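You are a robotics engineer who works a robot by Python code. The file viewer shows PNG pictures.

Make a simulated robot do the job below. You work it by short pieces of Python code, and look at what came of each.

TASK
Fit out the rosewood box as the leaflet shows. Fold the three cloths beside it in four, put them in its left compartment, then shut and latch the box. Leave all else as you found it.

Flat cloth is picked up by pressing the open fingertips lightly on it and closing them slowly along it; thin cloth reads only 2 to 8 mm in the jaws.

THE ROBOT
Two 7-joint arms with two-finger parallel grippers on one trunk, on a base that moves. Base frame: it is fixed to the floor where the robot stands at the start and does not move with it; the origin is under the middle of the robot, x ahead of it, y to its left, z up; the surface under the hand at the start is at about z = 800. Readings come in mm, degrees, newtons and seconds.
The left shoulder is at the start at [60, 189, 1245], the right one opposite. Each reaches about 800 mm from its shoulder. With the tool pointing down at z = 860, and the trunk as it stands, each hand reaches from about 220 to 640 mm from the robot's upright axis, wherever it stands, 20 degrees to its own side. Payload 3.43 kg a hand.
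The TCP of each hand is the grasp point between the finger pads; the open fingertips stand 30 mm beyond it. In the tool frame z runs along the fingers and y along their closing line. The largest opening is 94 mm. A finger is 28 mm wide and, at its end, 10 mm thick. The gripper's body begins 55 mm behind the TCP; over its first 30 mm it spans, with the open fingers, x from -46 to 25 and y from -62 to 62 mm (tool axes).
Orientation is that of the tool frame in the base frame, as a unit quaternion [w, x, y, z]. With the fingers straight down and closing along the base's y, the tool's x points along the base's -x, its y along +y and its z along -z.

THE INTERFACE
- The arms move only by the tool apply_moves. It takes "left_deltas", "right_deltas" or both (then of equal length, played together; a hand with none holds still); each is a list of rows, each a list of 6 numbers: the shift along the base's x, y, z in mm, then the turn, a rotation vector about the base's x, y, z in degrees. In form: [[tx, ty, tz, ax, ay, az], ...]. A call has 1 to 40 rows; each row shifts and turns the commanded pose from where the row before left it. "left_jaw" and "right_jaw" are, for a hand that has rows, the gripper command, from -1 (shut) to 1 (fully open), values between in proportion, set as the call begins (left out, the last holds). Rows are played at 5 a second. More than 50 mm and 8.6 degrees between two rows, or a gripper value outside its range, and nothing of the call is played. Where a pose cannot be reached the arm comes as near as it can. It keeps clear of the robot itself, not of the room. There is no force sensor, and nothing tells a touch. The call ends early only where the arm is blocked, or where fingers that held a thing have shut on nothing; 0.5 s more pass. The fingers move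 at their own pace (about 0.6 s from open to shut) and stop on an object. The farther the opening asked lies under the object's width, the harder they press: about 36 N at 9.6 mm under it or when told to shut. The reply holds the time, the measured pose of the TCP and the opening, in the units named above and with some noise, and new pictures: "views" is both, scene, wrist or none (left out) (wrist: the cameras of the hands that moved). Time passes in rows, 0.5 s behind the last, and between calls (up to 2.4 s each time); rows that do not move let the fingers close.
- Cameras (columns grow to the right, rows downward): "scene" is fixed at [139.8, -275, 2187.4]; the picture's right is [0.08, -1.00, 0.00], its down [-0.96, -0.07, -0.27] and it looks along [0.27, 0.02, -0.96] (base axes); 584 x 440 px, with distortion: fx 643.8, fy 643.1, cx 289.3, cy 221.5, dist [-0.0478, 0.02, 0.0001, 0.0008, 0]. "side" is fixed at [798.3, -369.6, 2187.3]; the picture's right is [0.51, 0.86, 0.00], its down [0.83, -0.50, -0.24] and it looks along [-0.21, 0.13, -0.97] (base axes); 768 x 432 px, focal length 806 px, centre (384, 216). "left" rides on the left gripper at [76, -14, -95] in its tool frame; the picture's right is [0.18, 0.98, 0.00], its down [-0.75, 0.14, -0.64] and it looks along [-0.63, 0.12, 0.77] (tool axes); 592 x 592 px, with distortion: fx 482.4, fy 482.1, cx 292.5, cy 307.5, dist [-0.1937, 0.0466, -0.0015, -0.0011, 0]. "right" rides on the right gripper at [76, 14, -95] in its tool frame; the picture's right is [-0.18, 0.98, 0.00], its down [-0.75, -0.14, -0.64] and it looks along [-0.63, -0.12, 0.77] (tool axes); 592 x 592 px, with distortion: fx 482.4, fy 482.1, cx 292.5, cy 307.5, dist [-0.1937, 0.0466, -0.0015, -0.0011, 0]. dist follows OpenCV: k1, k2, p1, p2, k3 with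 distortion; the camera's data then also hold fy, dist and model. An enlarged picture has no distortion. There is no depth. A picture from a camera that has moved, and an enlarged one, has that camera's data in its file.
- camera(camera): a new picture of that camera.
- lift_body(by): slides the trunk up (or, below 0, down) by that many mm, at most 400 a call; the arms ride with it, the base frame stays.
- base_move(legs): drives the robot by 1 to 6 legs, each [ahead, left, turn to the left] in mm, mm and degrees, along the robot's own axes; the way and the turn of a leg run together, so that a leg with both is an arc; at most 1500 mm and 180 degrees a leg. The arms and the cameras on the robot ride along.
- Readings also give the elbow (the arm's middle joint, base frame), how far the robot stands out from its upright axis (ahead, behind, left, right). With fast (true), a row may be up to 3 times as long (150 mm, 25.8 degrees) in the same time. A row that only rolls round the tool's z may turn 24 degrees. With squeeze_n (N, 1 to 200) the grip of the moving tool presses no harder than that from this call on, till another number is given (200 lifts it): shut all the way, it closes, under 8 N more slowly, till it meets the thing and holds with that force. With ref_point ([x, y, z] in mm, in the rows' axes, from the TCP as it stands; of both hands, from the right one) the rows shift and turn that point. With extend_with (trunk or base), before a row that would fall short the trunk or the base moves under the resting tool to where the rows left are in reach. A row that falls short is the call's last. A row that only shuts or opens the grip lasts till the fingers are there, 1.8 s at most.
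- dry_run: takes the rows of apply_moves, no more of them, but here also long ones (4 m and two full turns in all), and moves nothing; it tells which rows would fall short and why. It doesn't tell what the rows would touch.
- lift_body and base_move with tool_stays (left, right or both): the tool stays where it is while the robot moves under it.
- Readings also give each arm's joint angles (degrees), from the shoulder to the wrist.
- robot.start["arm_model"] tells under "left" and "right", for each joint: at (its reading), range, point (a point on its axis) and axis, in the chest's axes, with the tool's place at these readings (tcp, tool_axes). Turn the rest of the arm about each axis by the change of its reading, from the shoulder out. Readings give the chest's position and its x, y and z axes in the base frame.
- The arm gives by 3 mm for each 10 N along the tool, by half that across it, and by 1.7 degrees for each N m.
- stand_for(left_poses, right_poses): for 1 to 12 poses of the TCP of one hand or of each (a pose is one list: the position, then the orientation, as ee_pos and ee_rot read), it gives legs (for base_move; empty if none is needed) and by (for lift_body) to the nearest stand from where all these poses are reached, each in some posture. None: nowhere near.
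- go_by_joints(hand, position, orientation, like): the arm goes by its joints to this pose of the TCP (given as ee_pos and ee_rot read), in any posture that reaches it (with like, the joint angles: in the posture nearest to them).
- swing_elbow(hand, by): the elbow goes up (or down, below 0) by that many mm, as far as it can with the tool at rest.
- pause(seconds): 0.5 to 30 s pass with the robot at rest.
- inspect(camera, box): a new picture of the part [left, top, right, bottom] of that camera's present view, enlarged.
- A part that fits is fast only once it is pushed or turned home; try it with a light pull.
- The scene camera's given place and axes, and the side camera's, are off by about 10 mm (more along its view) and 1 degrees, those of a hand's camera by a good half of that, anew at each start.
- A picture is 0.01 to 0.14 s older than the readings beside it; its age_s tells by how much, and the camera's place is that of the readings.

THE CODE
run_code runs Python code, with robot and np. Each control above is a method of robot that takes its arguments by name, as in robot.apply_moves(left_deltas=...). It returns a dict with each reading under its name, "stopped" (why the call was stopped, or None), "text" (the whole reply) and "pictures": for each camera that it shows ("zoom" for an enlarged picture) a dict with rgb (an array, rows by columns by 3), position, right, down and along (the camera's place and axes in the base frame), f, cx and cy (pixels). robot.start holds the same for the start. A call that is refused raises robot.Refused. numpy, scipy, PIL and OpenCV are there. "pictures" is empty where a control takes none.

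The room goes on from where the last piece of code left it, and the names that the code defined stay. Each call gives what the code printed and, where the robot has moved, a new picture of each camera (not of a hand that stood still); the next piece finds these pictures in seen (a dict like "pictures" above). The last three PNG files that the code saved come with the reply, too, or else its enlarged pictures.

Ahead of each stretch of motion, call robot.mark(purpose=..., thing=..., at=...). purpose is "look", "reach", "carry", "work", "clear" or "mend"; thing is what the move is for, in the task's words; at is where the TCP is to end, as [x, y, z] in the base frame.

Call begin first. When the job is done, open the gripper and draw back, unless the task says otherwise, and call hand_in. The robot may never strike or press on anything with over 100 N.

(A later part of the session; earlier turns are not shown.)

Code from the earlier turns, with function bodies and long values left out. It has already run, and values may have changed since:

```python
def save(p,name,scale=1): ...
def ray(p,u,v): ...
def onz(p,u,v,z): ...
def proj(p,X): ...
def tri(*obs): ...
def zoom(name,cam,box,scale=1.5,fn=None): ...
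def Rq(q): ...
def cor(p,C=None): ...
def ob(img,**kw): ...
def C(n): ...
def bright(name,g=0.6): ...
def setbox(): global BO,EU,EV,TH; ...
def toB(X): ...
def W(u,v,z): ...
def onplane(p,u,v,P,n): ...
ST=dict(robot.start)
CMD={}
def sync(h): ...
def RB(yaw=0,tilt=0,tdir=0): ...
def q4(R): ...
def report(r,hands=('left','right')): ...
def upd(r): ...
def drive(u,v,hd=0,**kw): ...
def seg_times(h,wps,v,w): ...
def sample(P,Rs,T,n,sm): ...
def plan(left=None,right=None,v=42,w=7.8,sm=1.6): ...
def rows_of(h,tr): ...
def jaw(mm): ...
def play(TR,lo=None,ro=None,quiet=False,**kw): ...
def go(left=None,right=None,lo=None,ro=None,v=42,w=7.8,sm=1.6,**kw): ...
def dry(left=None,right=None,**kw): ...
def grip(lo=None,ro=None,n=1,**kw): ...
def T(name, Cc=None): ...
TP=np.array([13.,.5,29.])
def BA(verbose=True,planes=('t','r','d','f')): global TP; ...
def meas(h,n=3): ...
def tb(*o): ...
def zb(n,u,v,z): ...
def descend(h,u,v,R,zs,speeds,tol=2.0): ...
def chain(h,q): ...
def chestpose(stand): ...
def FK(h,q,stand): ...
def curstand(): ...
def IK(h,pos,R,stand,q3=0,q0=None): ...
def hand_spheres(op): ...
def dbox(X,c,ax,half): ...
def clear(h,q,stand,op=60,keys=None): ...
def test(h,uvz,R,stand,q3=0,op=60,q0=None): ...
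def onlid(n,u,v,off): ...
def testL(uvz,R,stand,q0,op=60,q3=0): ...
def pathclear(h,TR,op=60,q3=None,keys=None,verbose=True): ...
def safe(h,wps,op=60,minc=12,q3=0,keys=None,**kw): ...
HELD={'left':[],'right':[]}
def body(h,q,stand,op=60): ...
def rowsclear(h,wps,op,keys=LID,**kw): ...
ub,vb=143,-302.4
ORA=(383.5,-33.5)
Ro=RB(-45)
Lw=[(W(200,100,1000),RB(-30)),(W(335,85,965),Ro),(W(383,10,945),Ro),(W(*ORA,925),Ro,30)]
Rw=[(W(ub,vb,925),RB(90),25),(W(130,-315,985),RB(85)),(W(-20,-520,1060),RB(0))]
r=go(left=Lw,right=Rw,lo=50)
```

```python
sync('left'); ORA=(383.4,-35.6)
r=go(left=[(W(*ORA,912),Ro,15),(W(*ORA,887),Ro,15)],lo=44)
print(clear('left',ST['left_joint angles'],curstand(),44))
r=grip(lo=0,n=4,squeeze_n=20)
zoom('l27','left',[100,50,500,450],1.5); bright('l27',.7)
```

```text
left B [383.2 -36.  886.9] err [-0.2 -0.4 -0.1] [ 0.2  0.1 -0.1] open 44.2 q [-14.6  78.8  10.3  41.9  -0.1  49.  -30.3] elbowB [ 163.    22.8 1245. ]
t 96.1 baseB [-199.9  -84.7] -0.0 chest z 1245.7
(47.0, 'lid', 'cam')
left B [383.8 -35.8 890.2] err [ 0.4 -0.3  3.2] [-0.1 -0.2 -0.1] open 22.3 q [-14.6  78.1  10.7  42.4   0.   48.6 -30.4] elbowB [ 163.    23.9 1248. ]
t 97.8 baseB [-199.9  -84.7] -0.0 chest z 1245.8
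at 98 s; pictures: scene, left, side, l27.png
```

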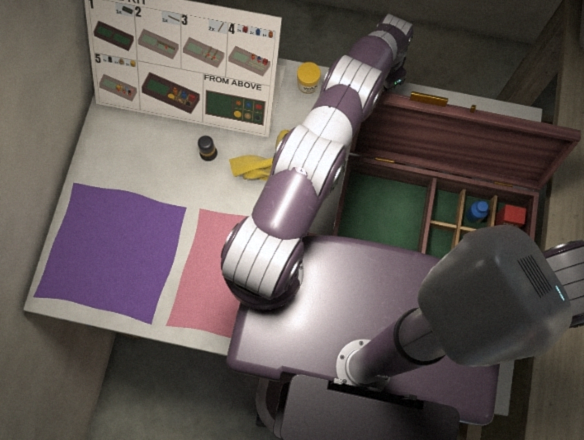

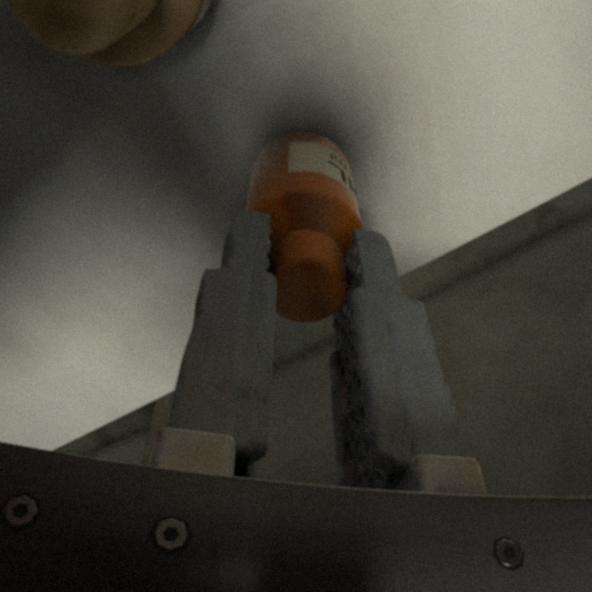

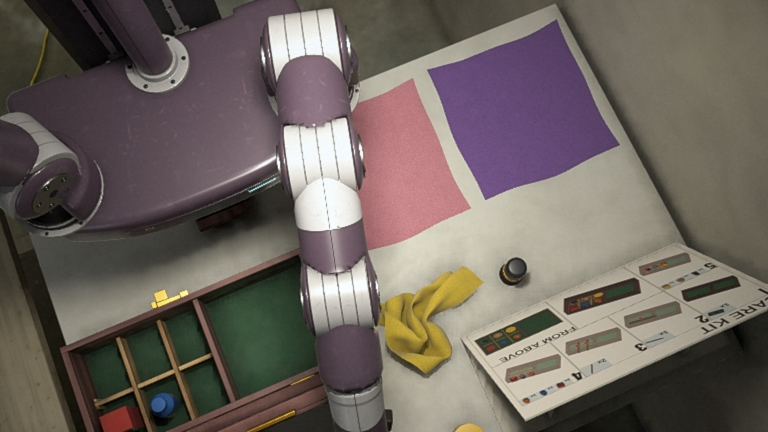

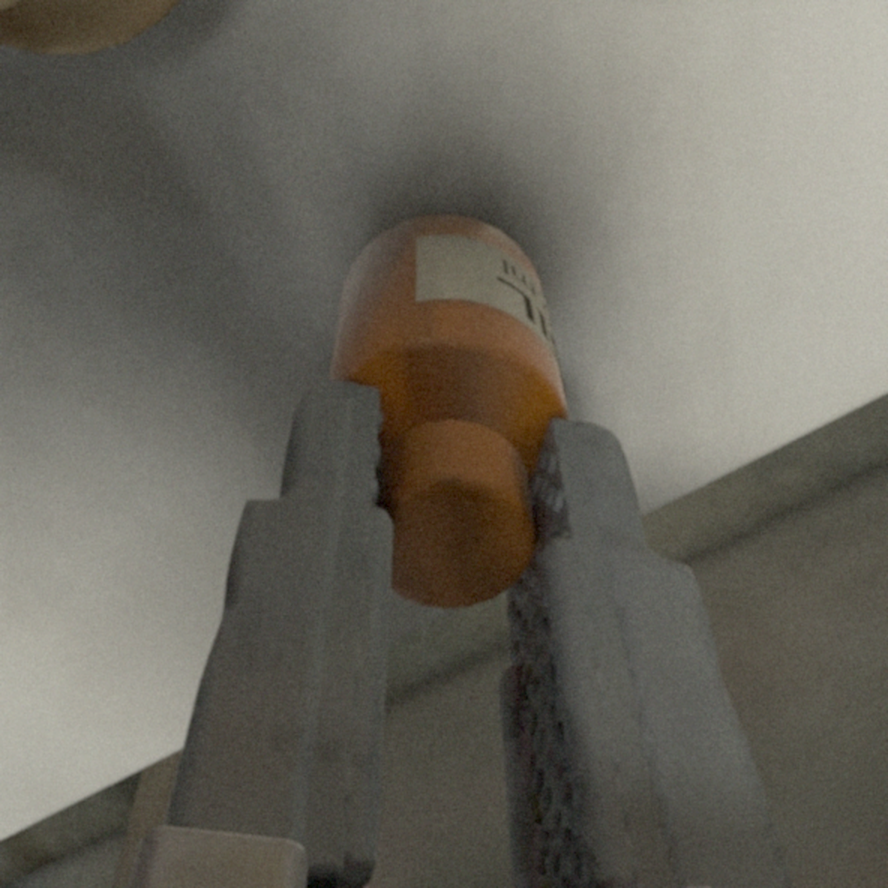

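```python
HELD['left']=[((0,0,48),20),((0,0,70),20)]
Lw=[(W(*ORA,915),Ro,18),(W(372,20,975),Ro),(W(315,88,995),Ro),(W(185,85,1000),Ro),(W(115,-20,1000),RB(-50)),(W(132,-215,995),RB(-60)),(W(141,-230.5,968),RB(-60),25)]
c=rowsclear('left',Lw,24)
if c.min()>12:
    robot.mark(purpose='carry',thing='orange bottle',at=W(141,-230.5,894).tolist())
    r=go(left=Lw)
    zoom('l28','left',[0,0,592,592],1.8); bright('l28',.8)
```

```text
46li/ca 44li/ca 42li/ca 50li/ca 45li/ha 37li/ha 34li/ha 30li/ha 40li/ha 40li/ha 38li/ha 47li/ha 54li/ha 55li/ha 51li/ha 47li/ha 43li/ha 37li/ha 29li/ha 26li/ha
every row is in reach
left B [ 140.3 -229.9  968.7] err [-0.6  0.7  0.7] [-0.  -0.3 -0.1] open 22.1 q [-49.6  40.9  29.   79.1  -0.2  30.8 -10.1] elbowB [  29.6  -98.7 1388. ]
t 102.2 baseB [-199.9  -84.7] -0.0 chest z 1245.5
at 102 s; pictures: scene, left, side, l28.png
```

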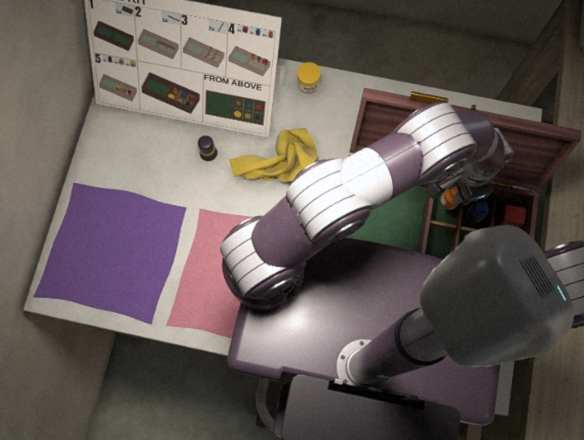

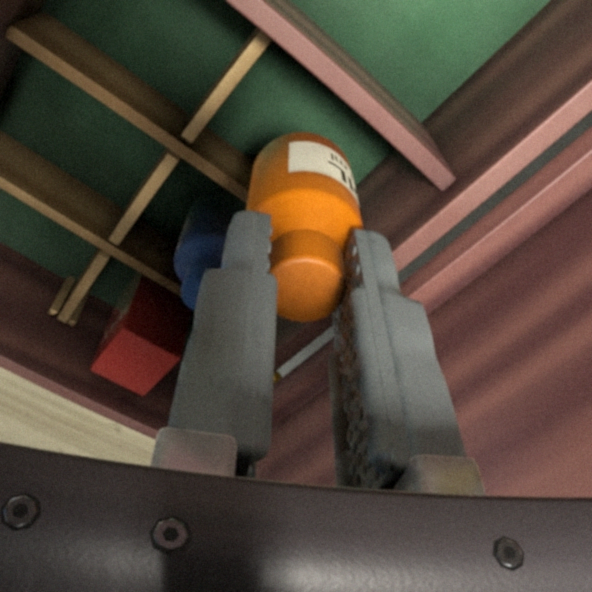

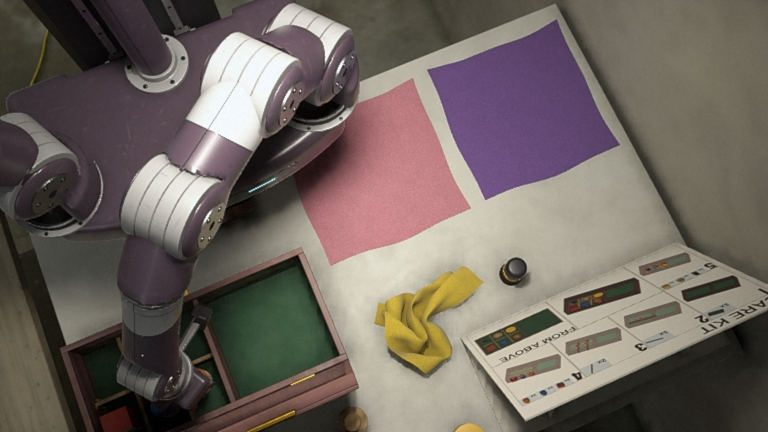

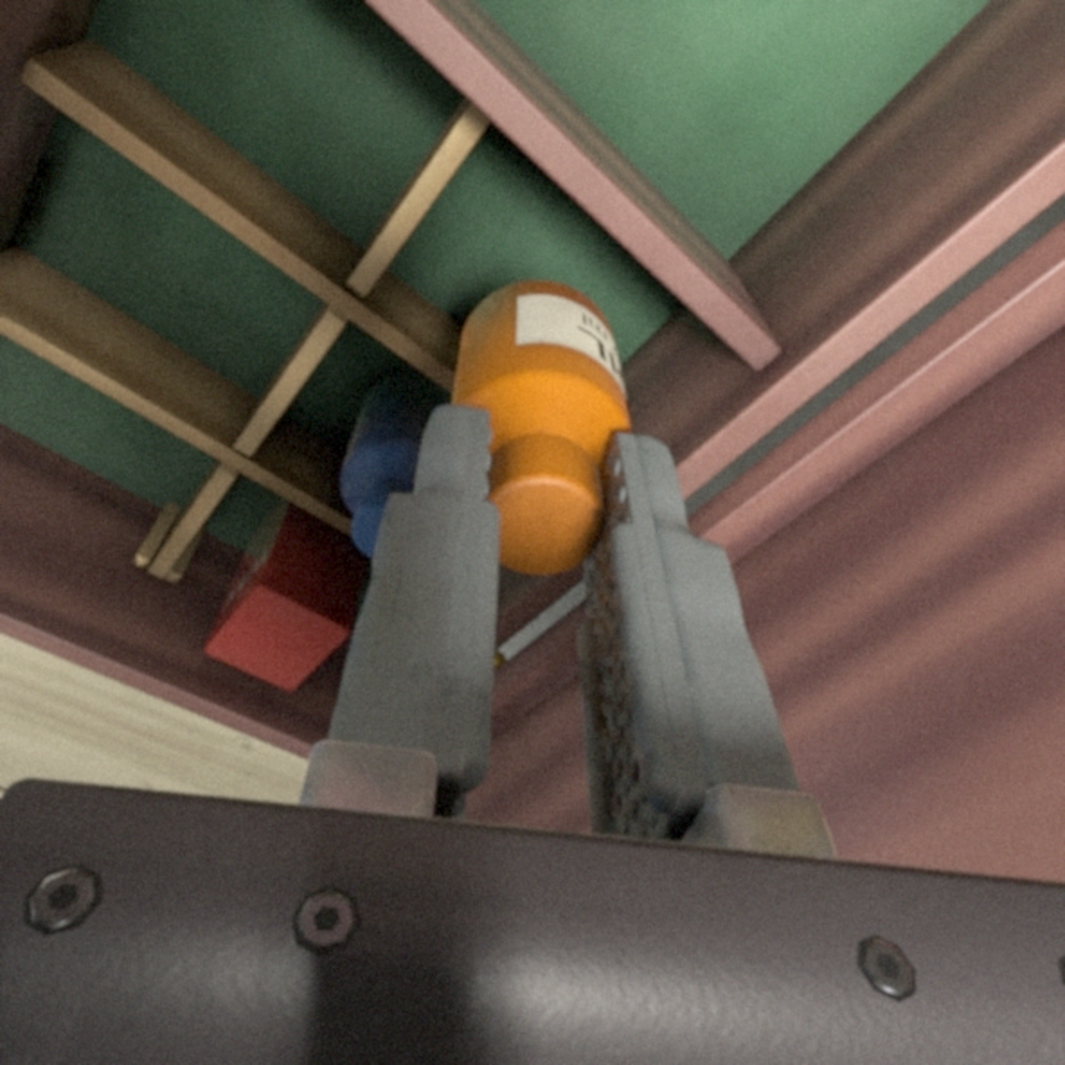

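```python
print('mid wall back corners',zb('l28',760,371,874),zb('l28',781,351,874),'crossings',zb('l28',346,301,840),zb('l28',238,461,840))
print(tb(('l28',346,301),('d21',813,254)))
x=zb('l28',346,301,840); off=x[:2]-[100.1,-266.4]; print(off)
uo,vo=np.array([141,-230.5])+np.clip(off,-5,5)
r=go(left=[(W(uo,vo,950),RB(-60),20),(W(uo,vo,903),RB(-60),22),(W(uo,vo,891.5),RB(-60),6)])
if r['left_ee_pos'][2]<892.3:
    r=go(left=[(W(uo,vo,887),RB(-60),5)])
print(CMD['left'][0][2])
```

```text
mid wall back corners [ 192.4 -197.2  874. ] [ 192. -190.  874.] crossings [ 100.2 -268.8  840. ] [ 101.8 -342.2  840. ]
(array([ 100.6, -264.6,  847.1]), [1.3, 1.3])
[ 0.1 -2.4]
left B [ 140.7 -232.9  897.4] err [-0.4  0.1  5.9] [-0.1 -0.3  0. ] open 22.1 q [-49.8  52.3  29.9  71.7  -0.4  25.8  -9.6] elbowB [  43.2 -116.8 1331. ]
t 103.8 baseB [-199.9  -84.7] -0.0 chest z 1245.9
891.5
at 104 s; pictures: scene, left, side
```

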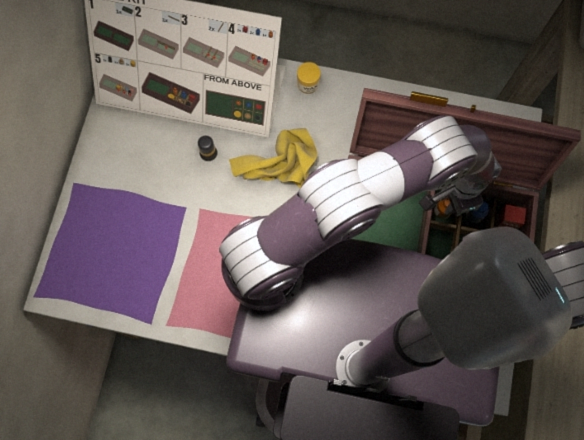

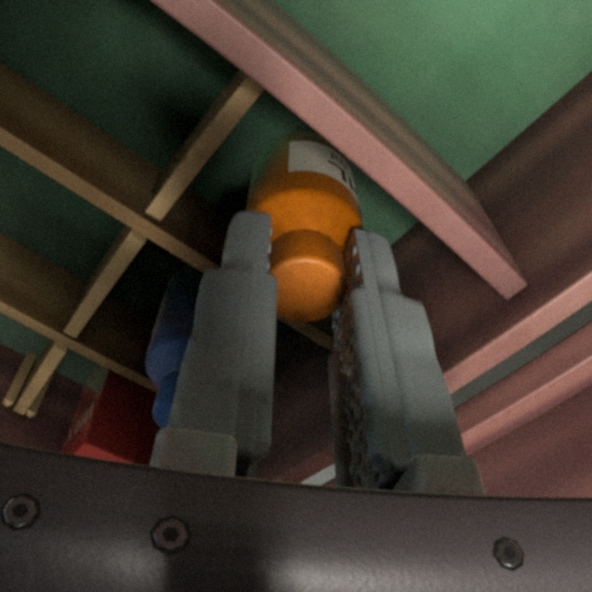

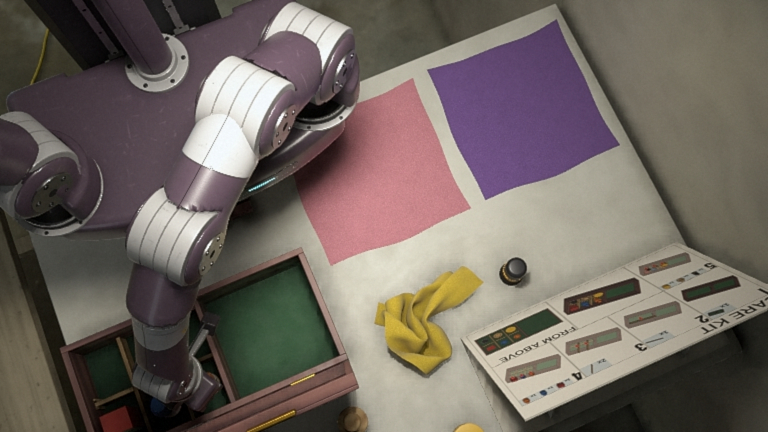

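```python
robot.mark(purpose='clear',thing='orange bottle',at=W(uo,vo,950).tolist())
r=go(left=[(W(uo,vo,897),RB(-60),8)],lo=36,sm=1); HELD['left']=[]
BLK=(170,318); Rk=RB(-70)
Lw=[(W(uo,vo,925),RB(-60),25),(W(uo-8,vo+25,960),RB(-60)),(W(120,0,965),RB(-62)),(W(160,270,950),Rk),(W(*BLK,920),Rk,30)]
c=rowsclear('left',Lw+[(W(*BLK,876),Rk)],50)
robot.mark(purpose='reach',thing='black brush',at=W(*BLK,877).tolist())
TR=plan(left=Lw); play({'left':TR['left'][:5]},quiet=True); r=play({'left':TR['left'][5:]},lo=58)
zoom('l29','left',[100,0,500,400],1.8); bright('l29',.7)
```

```text
left B [ 140.3 -232.8  897.2] err [-0.7  0.2  0.2] [ 0.1 -0.3  0. ] open 36.1 q [-49.9  52.   30.   72.   -0.5  25.7  -9.5] elbowB [  43.2 -116.8 1331. ]
t 104.8 baseB [-199.9  -84.7] -0.0 chest z 1245.7
15li/ha 20li/ha 30li/ha 34li/ha 37li/ha 40li/ha 42li/ha 44li/ha 52li/ha 70li/ha 90li/ha 114le/ha 102le/ha 96le/ha 89le/ha 79le/ha 66le/ha 51le/ha 44le/ha
every row is in reach
left B [169.7 318.4 920.5] err [-0.2  0.4  0.5] [-0.4 -0.1  0.2] open 58.0 q [  35.1   39.2   36.9   86.2    1.4   17.7 -105.9] elbowB [  73.7  253.8 1373. ]
t 110.8 baseB [-199.9  -84.7] -0.0 chest z 1245.7
at 111 s; pictures: scene, left, side, l29.png
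```

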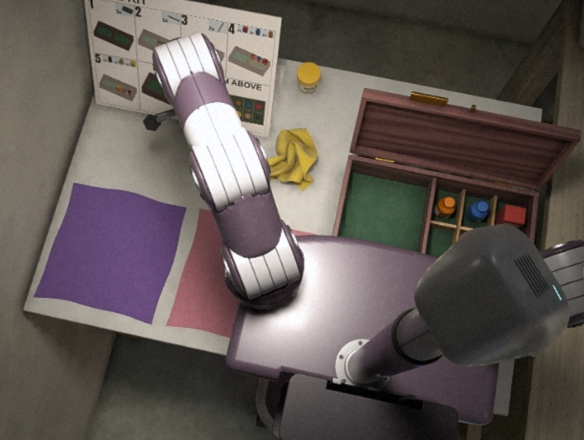

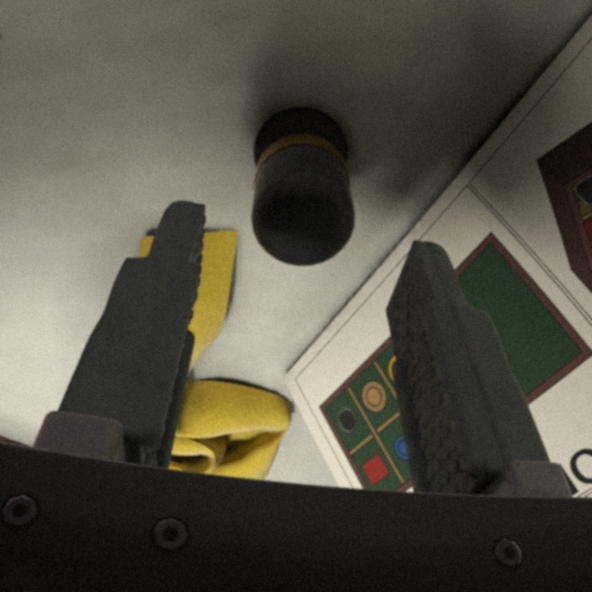

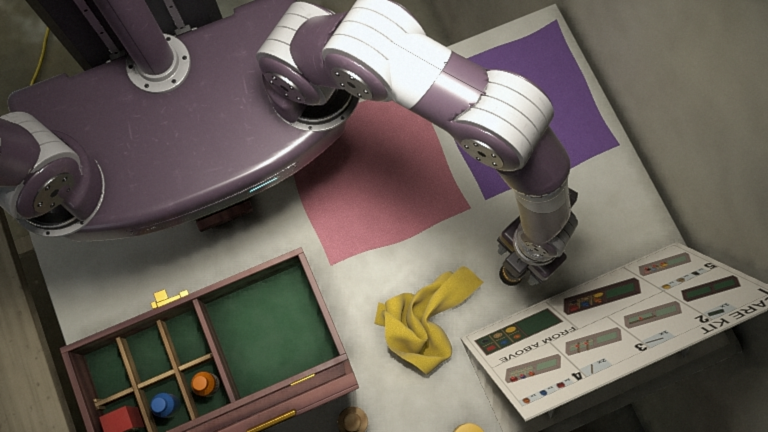

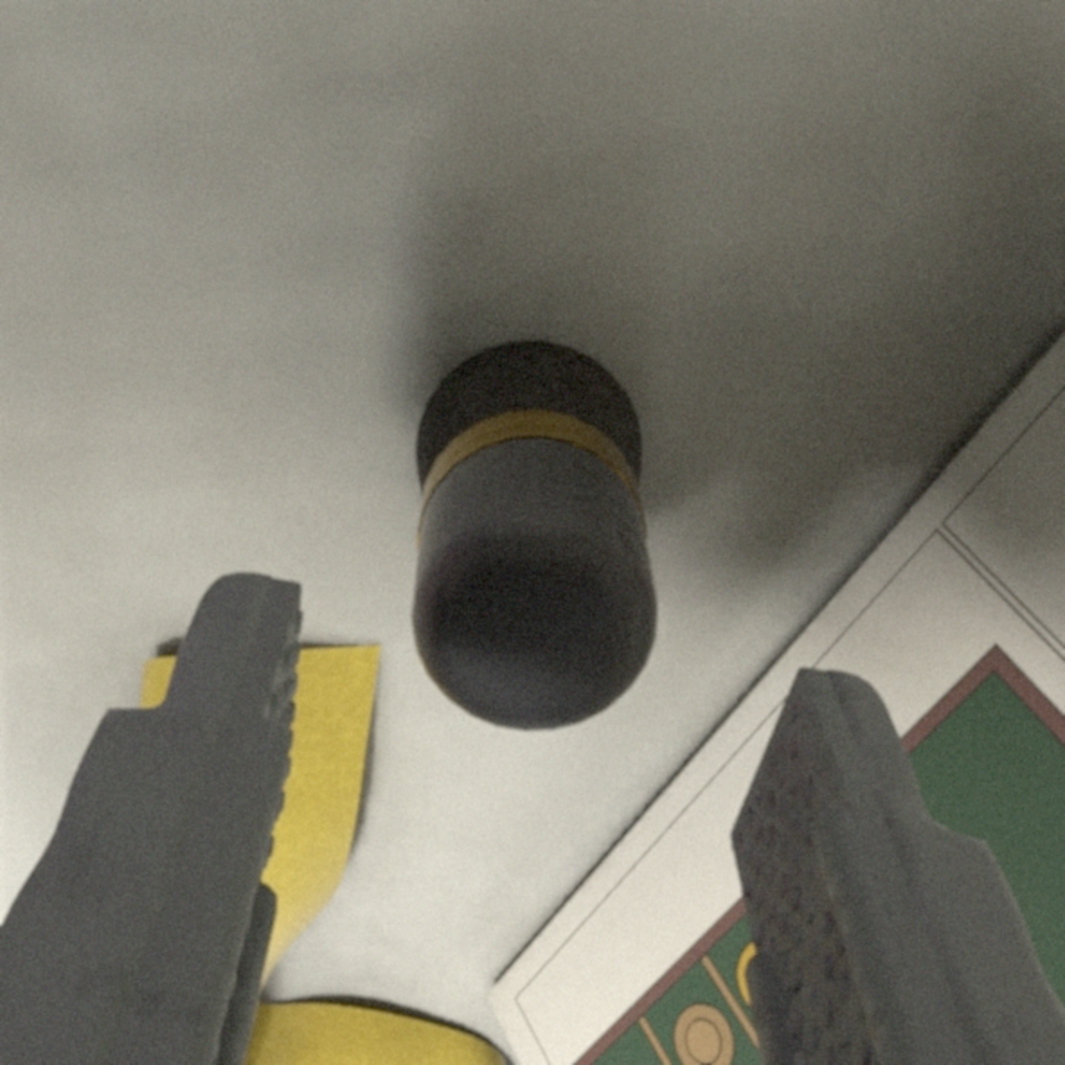

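```python
for z in (800,804,808): print(z,zb('l29',529,449,z),np.linalg.norm(zb('l29',417,447,z)-zb('l29',641,451,z)))
for z in (858,862,866): print(z,zb('l29',535,608,z),np.linalg.norm(zb('l29',413,606,z)-zb('l29',657,610,z)))
BLK=tuple((zb('l29',529,449,803)[:2]+zb('l29',535,608,864)[:2])/2); print(BLK)
r=go(left=[(W(*BLK,905),Rk,15),(W(*BLK,872),Rk,18)])
r=grip(lo=0,n=4,squeeze_n=20)
HELD['left']=[((0,0,30),20),((0,0,52),21)]
Lw=[(W(*BLK,895),Rk,18),(W(160,270,965),Rk),(W(100,20,985),RB(-78)),(W(62,-330,985),RB(-90)),(W(58,-375,960),RB(-90),25)]
c=rowsclear('left',Lw+[(W(58,-375,877),RB(-90))],36)
```

```text
800 [171.5 316.2 800. ] 41.86632229940378
804 [170.6 317.5 804. ] 41.05814470624268
808 [169.7 318.9 808. ] 40.2499671130816
858 [171.9 315.9 858. ] 36.23494680958749
862 [170.7 317.9 862. ] 35.26358825639242
866 [169.4 319.8 866. ] 34.292229703197435
(np.float64(170.4292333617725), np.float64(318.0066897458023))
left B [170.  318.8 872.4] err [-0.4  0.8  0.4] [-0.4  0.   0.2] open 58.0 q [  35.1   47.6   37.8   80.5    1.7   14.3 -106.3] elbowB [  86.5  262.8 1332. ]
t 112.3 baseB [-199.9  -84.7] -0.0 chest z 1245.7
left B [170.4 318.  872.2] err [-0.1  0.   0.2] [-0.3  0.1  0.2] open 34.3 q [  34.9   47.5   37.7   80.5    1.4   14.3 -105.8] elbowB [  86.5  262.8 1332. ]
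t 114.2 baseB [-199.9  -84.7] -0.0 chest z 1245.7
45le/it 53le/it 71le/it 90le/it 104le/it 114le/it 127le/it 110li/ha 87li/ha 71li/ha 67li/ha 71li/ha 75li/ha 79li/ha 83li/ha 87li/ha 92li/ha 96li/ha 100li/ha 100li/ha 99li/ha 94li/ha 88li/ha 86li/ha
every row is in reach
at 114 s; pictures: scene, left, side
```

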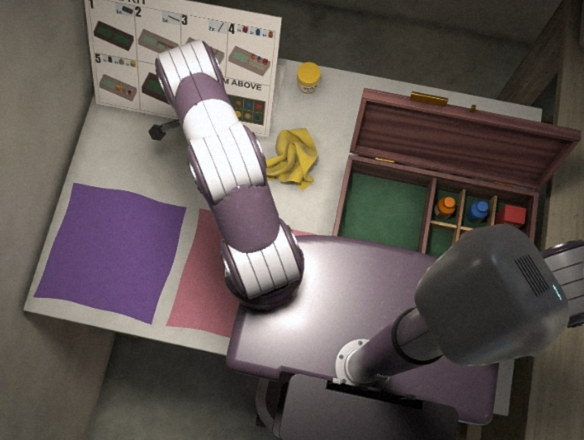

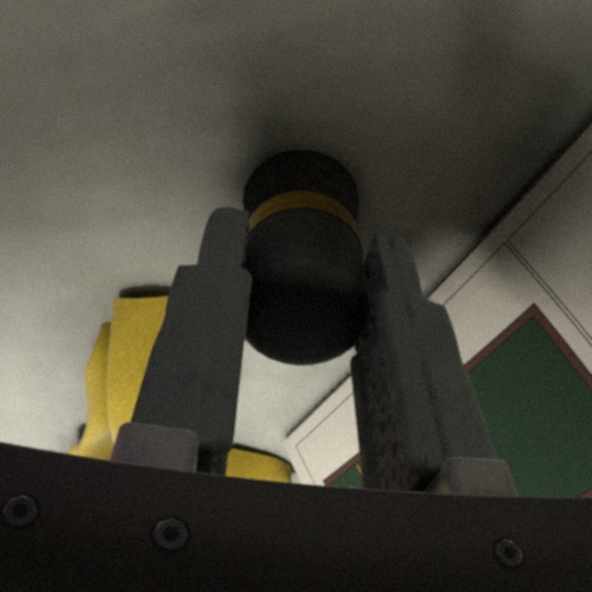

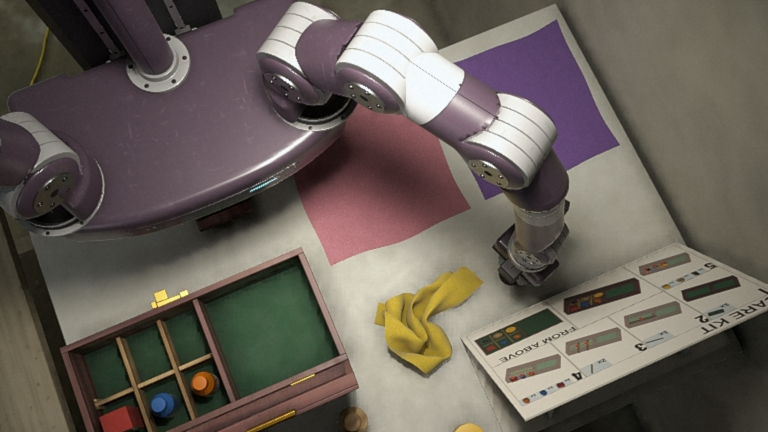

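```python
robot.mark(purpose='carry',thing='black brush',at=W(58,-375,878).tolist())
r=go(left=Lw)
zoom('l30','left',[0,0,592,592],1.6); bright('l30',.8)
zoom('d30','side',[50,320,200,420],1.3); bright('d30',.7)
```

```text
left B [  57.7 -374.3  960.6] err [-0.2  0.7  0.6] [-0.1 -0.2  0.1] open 34.3 q [-67.2  58.8  17.2  58.8  -0.2  44.9 -22.4] elbowB [ -27.1 -172.  1333.1]
t 119.7 baseB [-199.9  -84.7] -0.0 chest z 1245.7
at 120 s; pictures: scene, left, side, l30.png, d30.png
```

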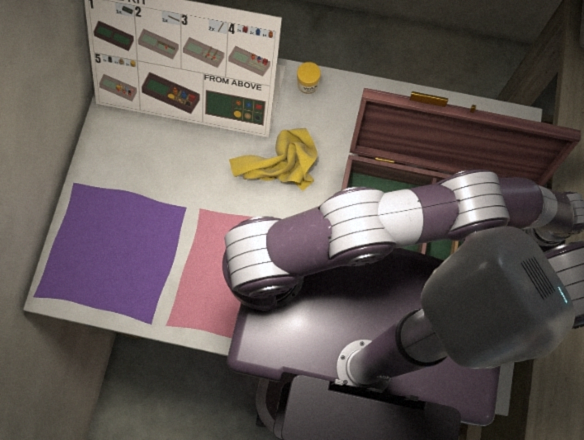

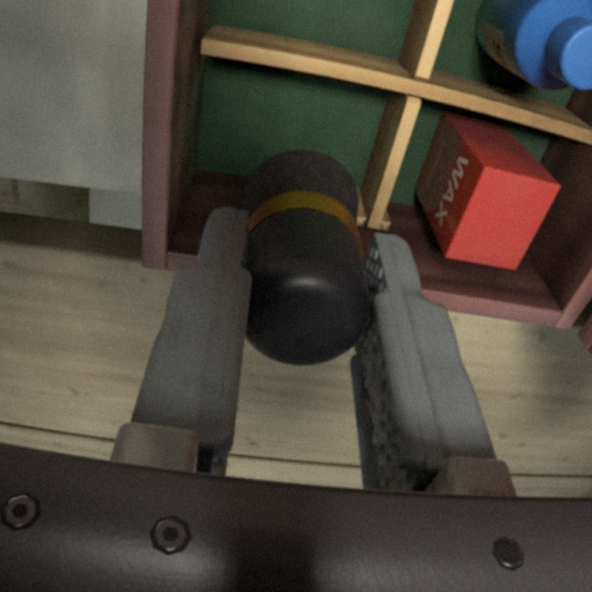

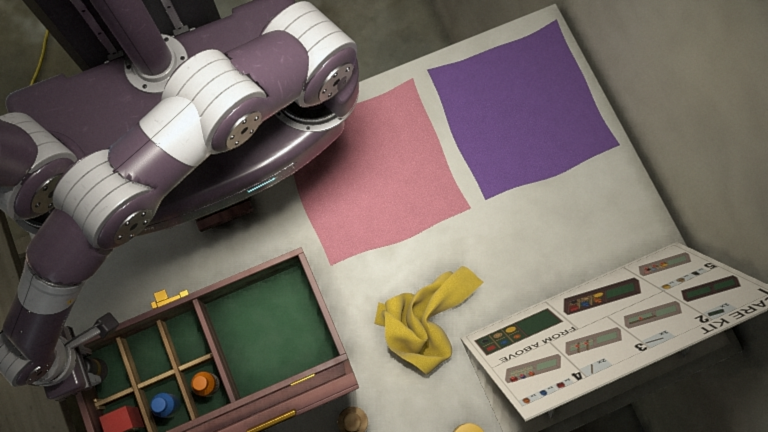

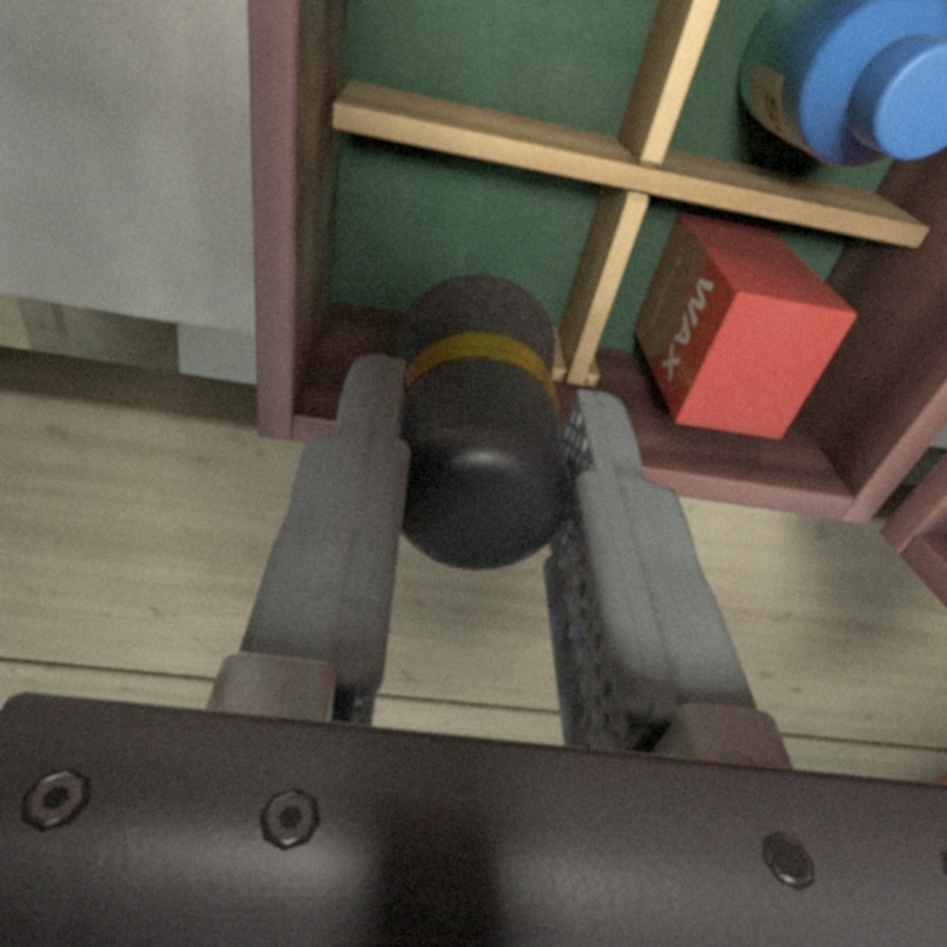

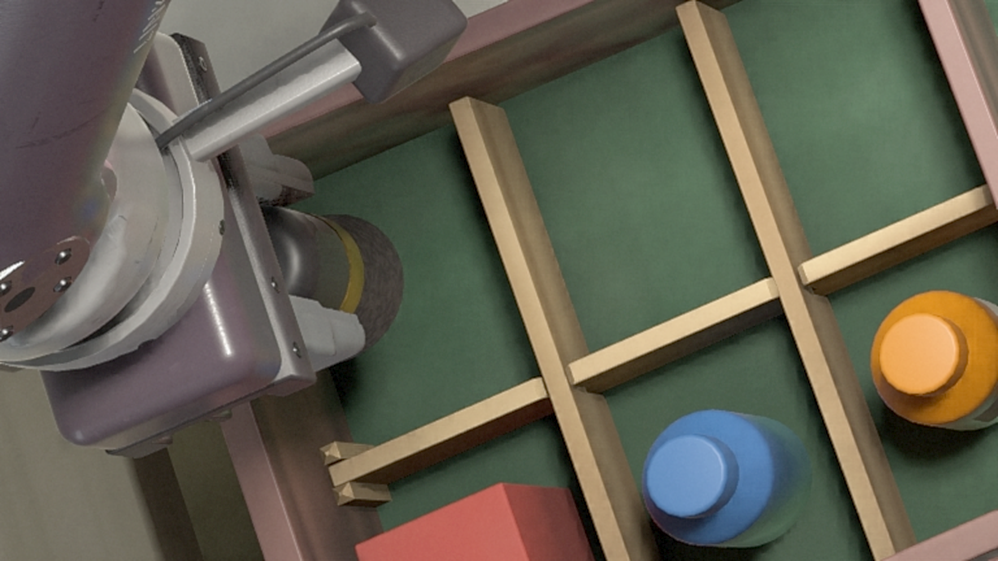

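```python
x=zb('l30',646,178,842); y=zb('l30',293,418,885.5); print(x,y)
off=(x[:2]-[100.3,-338.3]+y[:2]-[9.8,-408.5])/2; print(off)
uk,vk=np.array([57,-374.7])+np.clip(off,-5,5)
r=go(left=[(W(uk,vk,940),RB(-90),20),(W(uk,vk,886),RB(-90),22),(W(uk,vk,875.5),RB(-90),6)])
zc=r['left_ee_pos'][2]
if zc<876.8:
    r=go(left=[(W(uk,vk,871.5),RB(-90),5)]); zc=r['left_ee_pos'][2]
robot.mark(purpose='clear',thing='black brush',at=W(uk,vk,950).tolist())
r=go(left=[(W(uk,vk,zc-.5),RB(-90),8)],lo=48,sm=1); HELD['left']=[]
st=curstand(); out=[]
for td in (-90,-105,-120,-135,-150,-165,180):
    for t in (10,15,20,25,30):
        for yaw in (td+180,td):
            yw=(yaw+180)%360-180
            R=RB(yw,t,td); tip=W(292,-32,856); p=tip-R.apply([0,0,20])
            q,e=IK('left',p,R,st,0,[-10,80,0,65,20,45,np.clip(yw,-165,165)])
            if e<2: out.append((clear('left',q,st,50),td,t,yw,np.round(q)))
for o in sorted(out,key=lambda o:-o[0][0])[:14]: print(o)
```

```text
[ 102.1 -337.6  842. ] [   9.7 -411.5  885.5]
[ 0.9 -1.1]
left B [  58.2 -375.1  881.2] err [0.4 0.7 5.7] [-0.3 -0.2  0.3] open 34.3 q [-67.2  72.1  16.2  49.9  -0.1  41.5 -22.4] elbowB [ -21.4 -183.5 1264.9]
t 121.3 baseB [-199.9  -84.7] -0.0 chest z 1245.9
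left B [  57.3 -374.6  880.7] err [-0.4  1.3 -0. ] [-0.1  0.2  0.3] open 48.3 q [-67.1  71.7  16.4  50.4   0.4  41.3 -22.9] elbowB [ -21.3 -182.4 1266.1]
t 122.1 baseB [-199.9  -84.7] -0.0 chest z 1245.8
((34.8, 'lid', 'fore'), -150, 20, -150, array([ -11.,   81.,    0.,   61.,   16.,   54., -150.]))
((30.6, 'lid', 'hand'), -135, 25, -135, array([  -8.,   82.,    0.,   62.,   24.,   55., -145.]))
((30.1, 'lid', 'fore'), 180, 15, -180, array([ -15.,   80.,    0.,   62.,    5.,   52., -168.]))
((28.4, 'lid', 'hand'), -165, 15, -165, array([ -14.,   79.,    0.,   65.,    9.,   50., -158.]))
((27.5, 'lid', 'hand'), -150, 15, -150, array([ -12.,   78.,    0.,   68.,   14.,   46., -149.]))
((23.7, 'lid', 'hand'), -120, 30, 60, array([-4., 81.,  0., 67., 35., 52., 38.]))
((23.7, 'lid', 'hand'), -120, 30, -120, array([  -4.,   81.,    0.,   67.,   35.,   52., -142.]))
((23.6, 'lid', 'hand'), -135, 20, -135, array([  -9.,   79.,    0.,   68.,   22.,   48., -143.]))
((21.6, 'lid', 'fore'), 180, 10, -180, array([ -16.,   77.,    0.,   70.,    4.,   43., -167.]))
((20.2, 'lid', 'hand'), -165, 10, -165, array([ -15.,   76.,    0.,   72.,    7.,   41., -156.]))
((18.0, 'lid', 'fore'), -150, 10, -150, array([ -14.,   75.,    0.,   74.,   11.,   38., -145.]))
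((17.5, 'lid', 'hand'), -120, 25, 60, array([-6., 79.,  0., 71., 32., 46., 40.]))
((17.5, 'lid', 'hand'), -120, 25, -120, array([  -6.,   79.,    0.,   71.,   32.,   46., -140.]))
((17.0, 'lid', 'hand'), -135, 15, -135, array([ -11.,   76.,    0.,   73.,   19.,   41., -139.]))
at 122 s; pictures: scene, left, side
```

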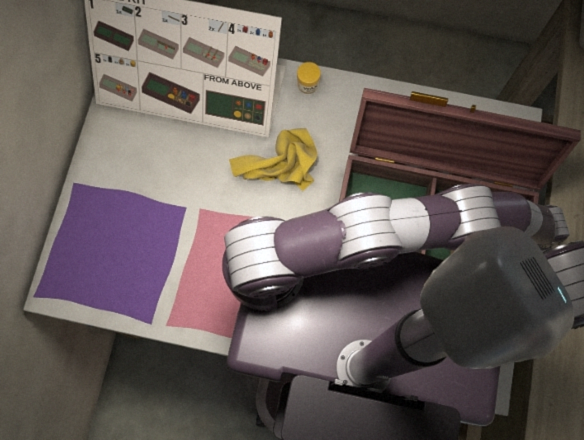

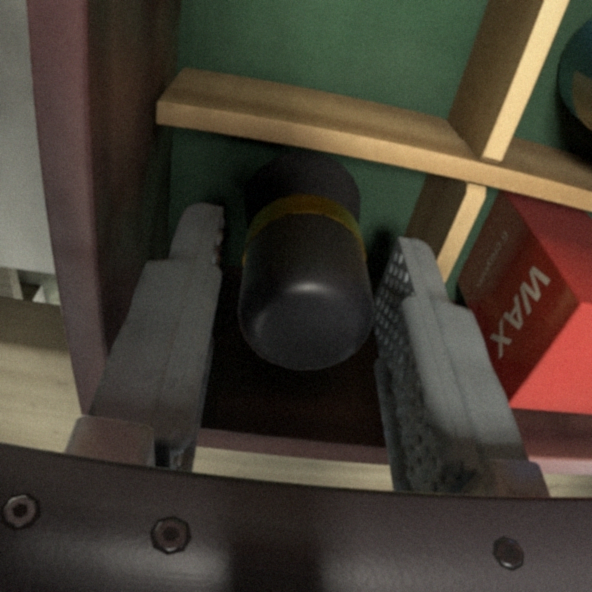

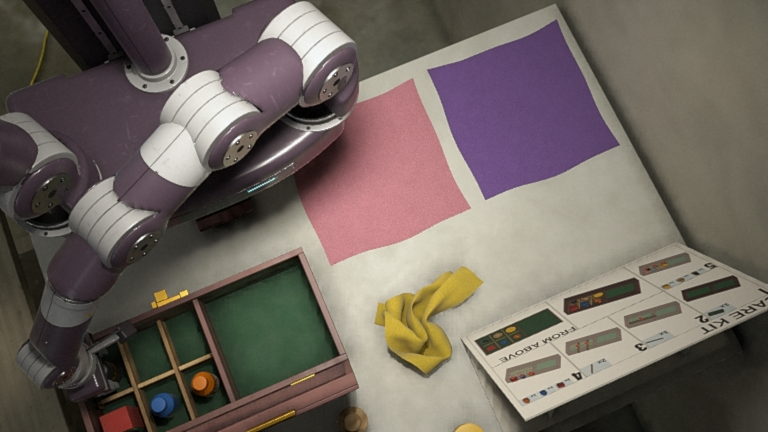

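```python
Rt=RB(-140,20,-140); TAN=np.array([292,-32,850.])
def tcp_at(P,R,d): return W(*P)-R.apply([0,0,d])
pre=tcp_at(TAN,Rt,20+55); print(toB(pre))
Lw=[(W(uk,vk,915),RB(-90),25),(W(uk+3,vk+25,960),RB(-92)),(W(110,-30,965),RB(-115)),(W(190,85,950),RB(-130,8,-140)),(W(300,72,935),RB(-140,16,-140)),(W(*(toB(pre)+[4,18,2])),Rt,30),(pre,Rt,20)]
c=rowsclear('left',Lw+[(tcp_at(TAN,Rt,20),Rt)],50)
if c.min()>14:
    robot.mark(purpose='reach',thing='tan brush',at=tcp_at(TAN,Rt,20).tolist())
    r=go(left=Lw); print(clear('left',ST['left_joint angles'],curstand(),50))
    zoom('l31','left',[100,0,500,400],1.8); bright('l31',.7)
```

```text
[311.7 -15.5 920.5]
88li/ha 92li/ha 95li/ha 94li/ha 88li/ha 83li/ha 77li/ha 72li/ha 66li/ha 61li/ha 55li/ha 38li/ha 15li/ha 18li/ha 32li/ha 31le/ca 10le/ca 30le/ca 43li/ha 42li/ha 38li/ha 31li/ha 29li/ha
every row is in reach
at 122 s; pictures: scene, side
```

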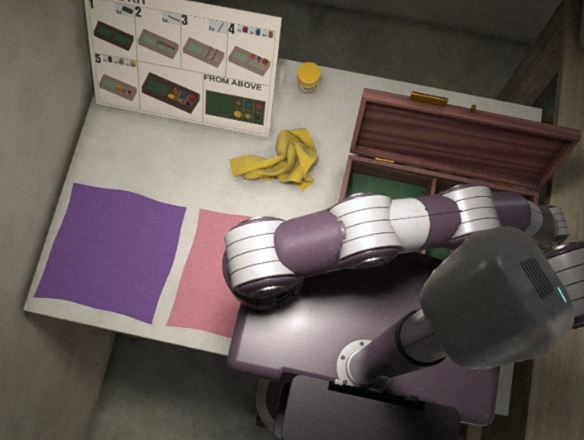

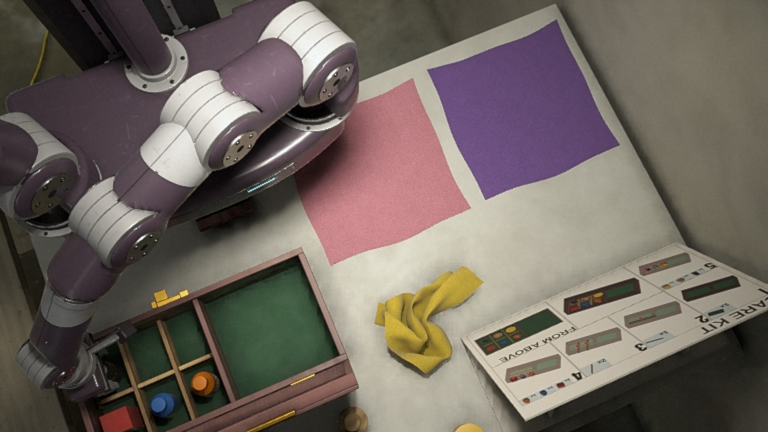

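```python
Lw=[(W(uk,vk,915),RB(-90),25),(W(uk+3,vk+25,960),RB(-92)),(W(100,10,965),RB(-125)),(W(165,98,955),RB(-148,4,-150)),(W(272,76,945),RB(-152,10,-160)),(W(318,20,930),RB(-146,17,-146),30),(pre,Rt,20)]
c=rowsclear('left',Lw+[(tcp_at(TAN,Rt,20),Rt)],50)
if c.min()>19:
    robot.mark(purpose='reach',thing='tan brush',at=tcp_at(TAN,Rt,20).tolist())
    r=go(left=Lw); print(clear('left',ST['left_joint angles'],curstand(),50))
    zoom('l31','left',[100,0,500,400],1.8); bright('l31',.7)
```

```text
88li/ha 92li/ha 95li/ha 95li/ha 92li/ha 88li/ha 84li/ha 81li/ha 78li/ha 75li/ha 72li/ha 68li/ha 56li/ha 44li/ha 42li/ha 39li/ha! 32li/ha! 28le/ca! 34le/ca! 36li/ha! 40li/ha! 41li/ha 38li/ha 31li/ha 29li/ha
every row is in reach
left B [312.  -14.3 921.2] err [0.5 1.1 0.7] [-0.   0.1  0. ] open 48.3 q [  -7.9   70.5    8.2   61.8   18.3   54.5 -144.5] elbowB [ 167.3   59.7 1302. ]
t 127.2 baseB [-199.9  -84.7] -0.0 chest z 1251.0
(39.1, 'lid', 'hand')
at 127 s; pictures: scene, left, side, l31.png
```

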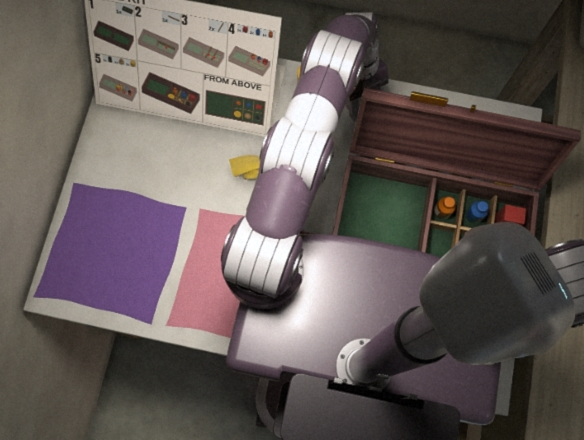

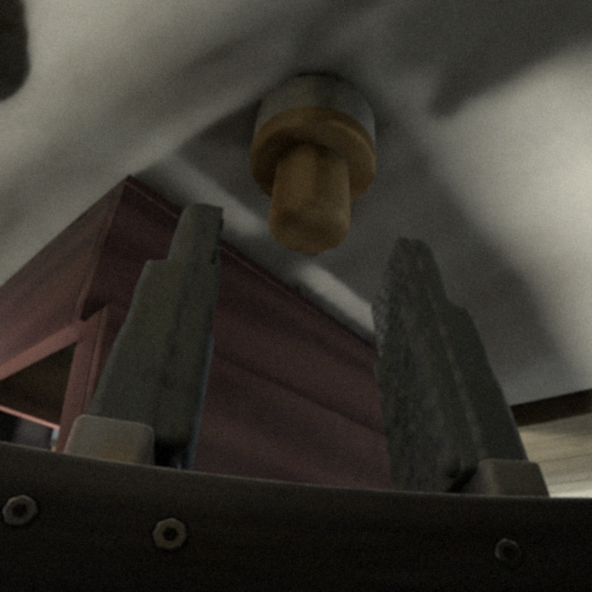

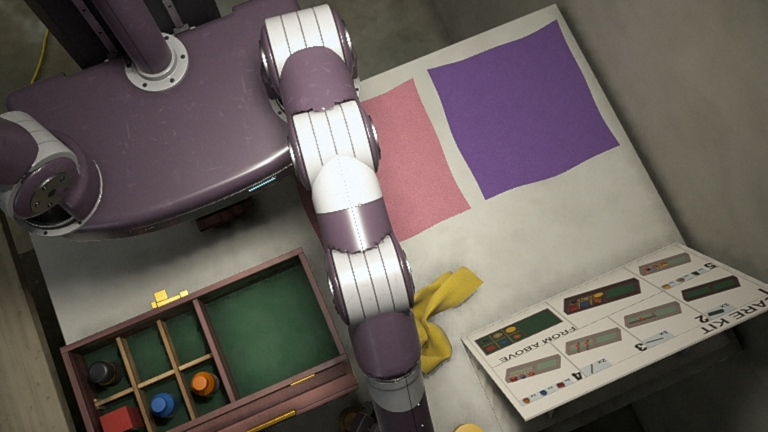

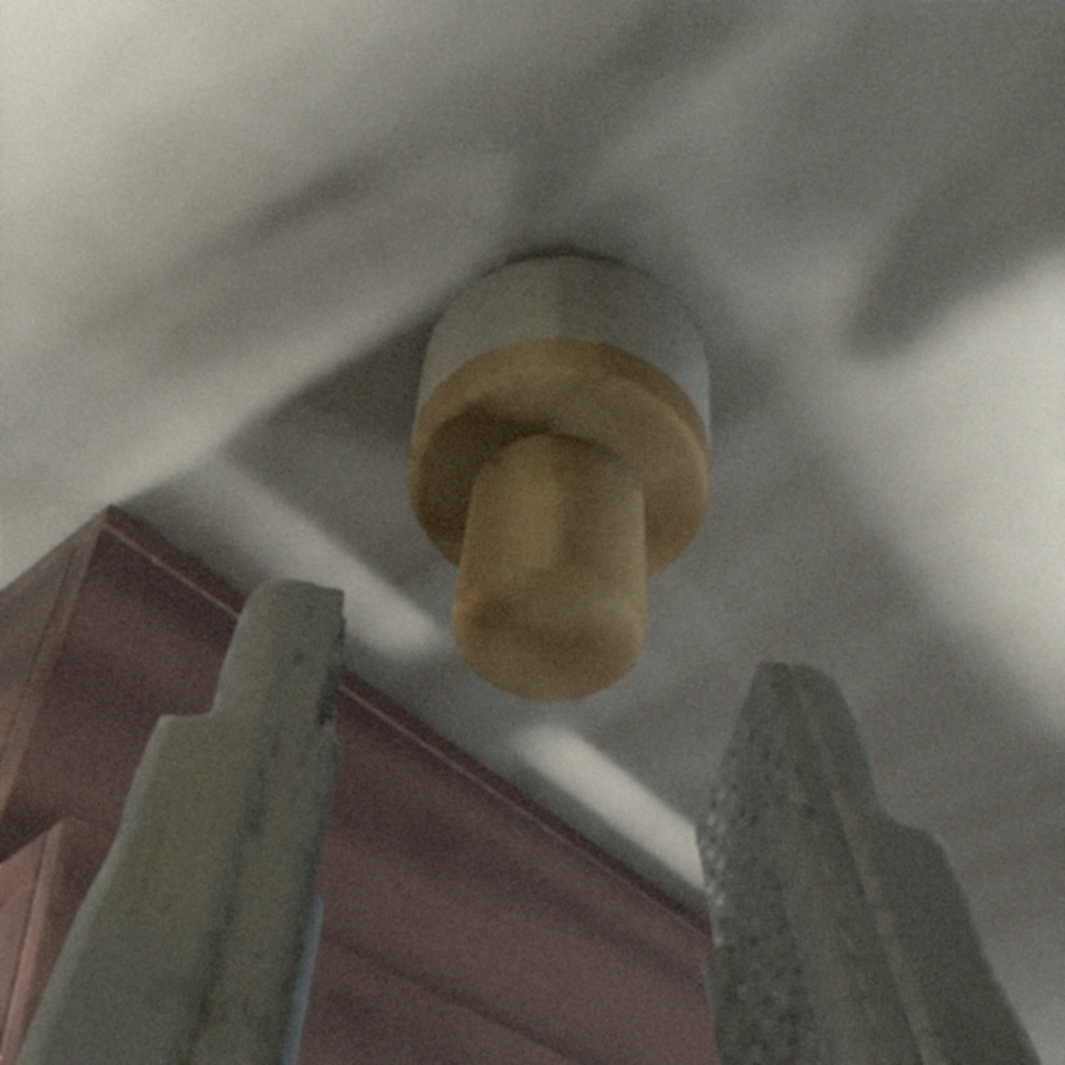

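```python
for z in (800,803,806): print(z,'box corner',zb('l31',111,506,z),'foot edge',zb('l31',565,254,z))
cam=toB(C('l31')['position']); 
zt_=804; f=zb('l31',565,254,zt_); dirn=(f-cam)*[1,1,0]; dirn/=np.linalg.norm(dirn); cen=f+dirn*24; print('centre',cen,dirn)
nW=dirn[0]*EU+dirn[1]*EV
for nm,uv,off in (('bristle top',(561,338),-24.5),('knob base',(552,433),-15),('top far edge',(547,699),13),('top centre',(548,635),0)):
    print(nm,toB(onplane(C('l31'),*uv,W(*(cen+dirn*off)),nW)))
a=toB(onplane(C('l31'),452,622,W(*cen),nW));b=toB(onplane(C('l31'),646,626,W(*cen),nW)); print(a,b,np.linalg.norm(a-b),(a+b)/2)
```

```text
800 box corner [193.   -6.5 800. ] foot edge [305.2 -19.9 800. ]
803 box corner [196.2  -5.2 803. ] foot edge [306.5 -18.4 803. ]
806 box corner [199.4  -4.  806. ] foot edge [307.8 -17.  806. ]
centre [291.2 -36.1 804. ] [-0.7 -0.8 -0. ]
bristle top [307.4 -17.7 825.5]
knob base [300.9 -24.6 835.3]
top far edge [284.  -47.1 865.2]
top centre [292.1 -36.9 862.7]
[280.8 -27.1 861.3] [303.5 -46.7 859.7] 29.995071604926345 [292.1 -36.9 860.5]
at 127 s; pictures: none, as the robot has not moved
```

```python
sync('left'); TAN=np.array([291.8,-36.3,853.5]); gp=tcp_at(TAN,Rt,20)
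r=go(left=[(tcp_at(TAN,Rt,50),Rt,16),(gp,Rt,14)]); print(clear('left',ST['left_joint angles'],curstand(),48))
r=grip(lo=0,n=4,squeeze_n=20)
base_t=Rt.inv().apply(W(291.8,-36.3,805)-gp); print(base_t)
HELD['left']=[(base_t+Rt.inv().apply([0,0,22]),26),(base_t+Rt.inv().apply([0,0,45]),17)]
G=toB(gp); Rp=RB(-90,20,-90)
def tcp_for(u,v,z,R): return W(u,v,z)-R.apply(base_t)
pl=tcp_for(55,-304,810,Rp); print(toB(pl))
Lw=[(W(*(G+[2,4,18])),Rt,14),(W(314,22,925),RB(-146,17,-146),30),(W(270,78,955),RB(-152,10,-160)),(W(160,100,985),RB(-145,6,-150)),(W(90,10,995),RB(-120,12,-120)),(pl+[0,0,112]+EV*40,Rp),(pl+[0,0,85],Rp,25)]
c=rowsclear('left',Lw+[(pl,Rp)],32)
zoom('l32','left',[100,50,500,450],1.5); bright('l32',.7)
```

```text
left B [297.4 -32.3 871.9] err [ 0.3 -0.4 -0.4] [-0.1  0.1  0.2] open 48.3 q [ -10.1   76.1    9.7   58.9   20.3   50.1 -144.7] elbowB [ 168.    47.6 1265.9]
t 129.0 baseB [-199.9  -84.7] -0.0 chest z 1251.0
(26.8, 'lid', 'hand')
left B [297.8 -32.3 872.4] err [ 0.7 -0.5  0.1] [-0.1  0.2  0.2] open 28.1 q [ -10.    76.3    9.6   58.7   20.4   50.5 -144.8] elbowB [ 168.8   47.9 1266. ]
t 131.0 baseB [-199.9  -84.7] -0.0 chest z 1251.0
[16.6 -0.  65.6]
[  55.  -297.2  877.3]
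27li/ha 28li/ha 35li/ha 37li/ha 34li/ha 36le/ca 28li/ha 36li/ha 47li/ha 50li/ha 54li/ha 63li/ha! 72li/ha! 77li/ha! 83li/ha! 89li/ha 95li/ha 101li/ha 106li/ha 106li/ha 102li/ha 97li/ha 91li/ha 88li/ha
every row is in reach
at 131 s; pictures: scene, left, side, l32.png
```

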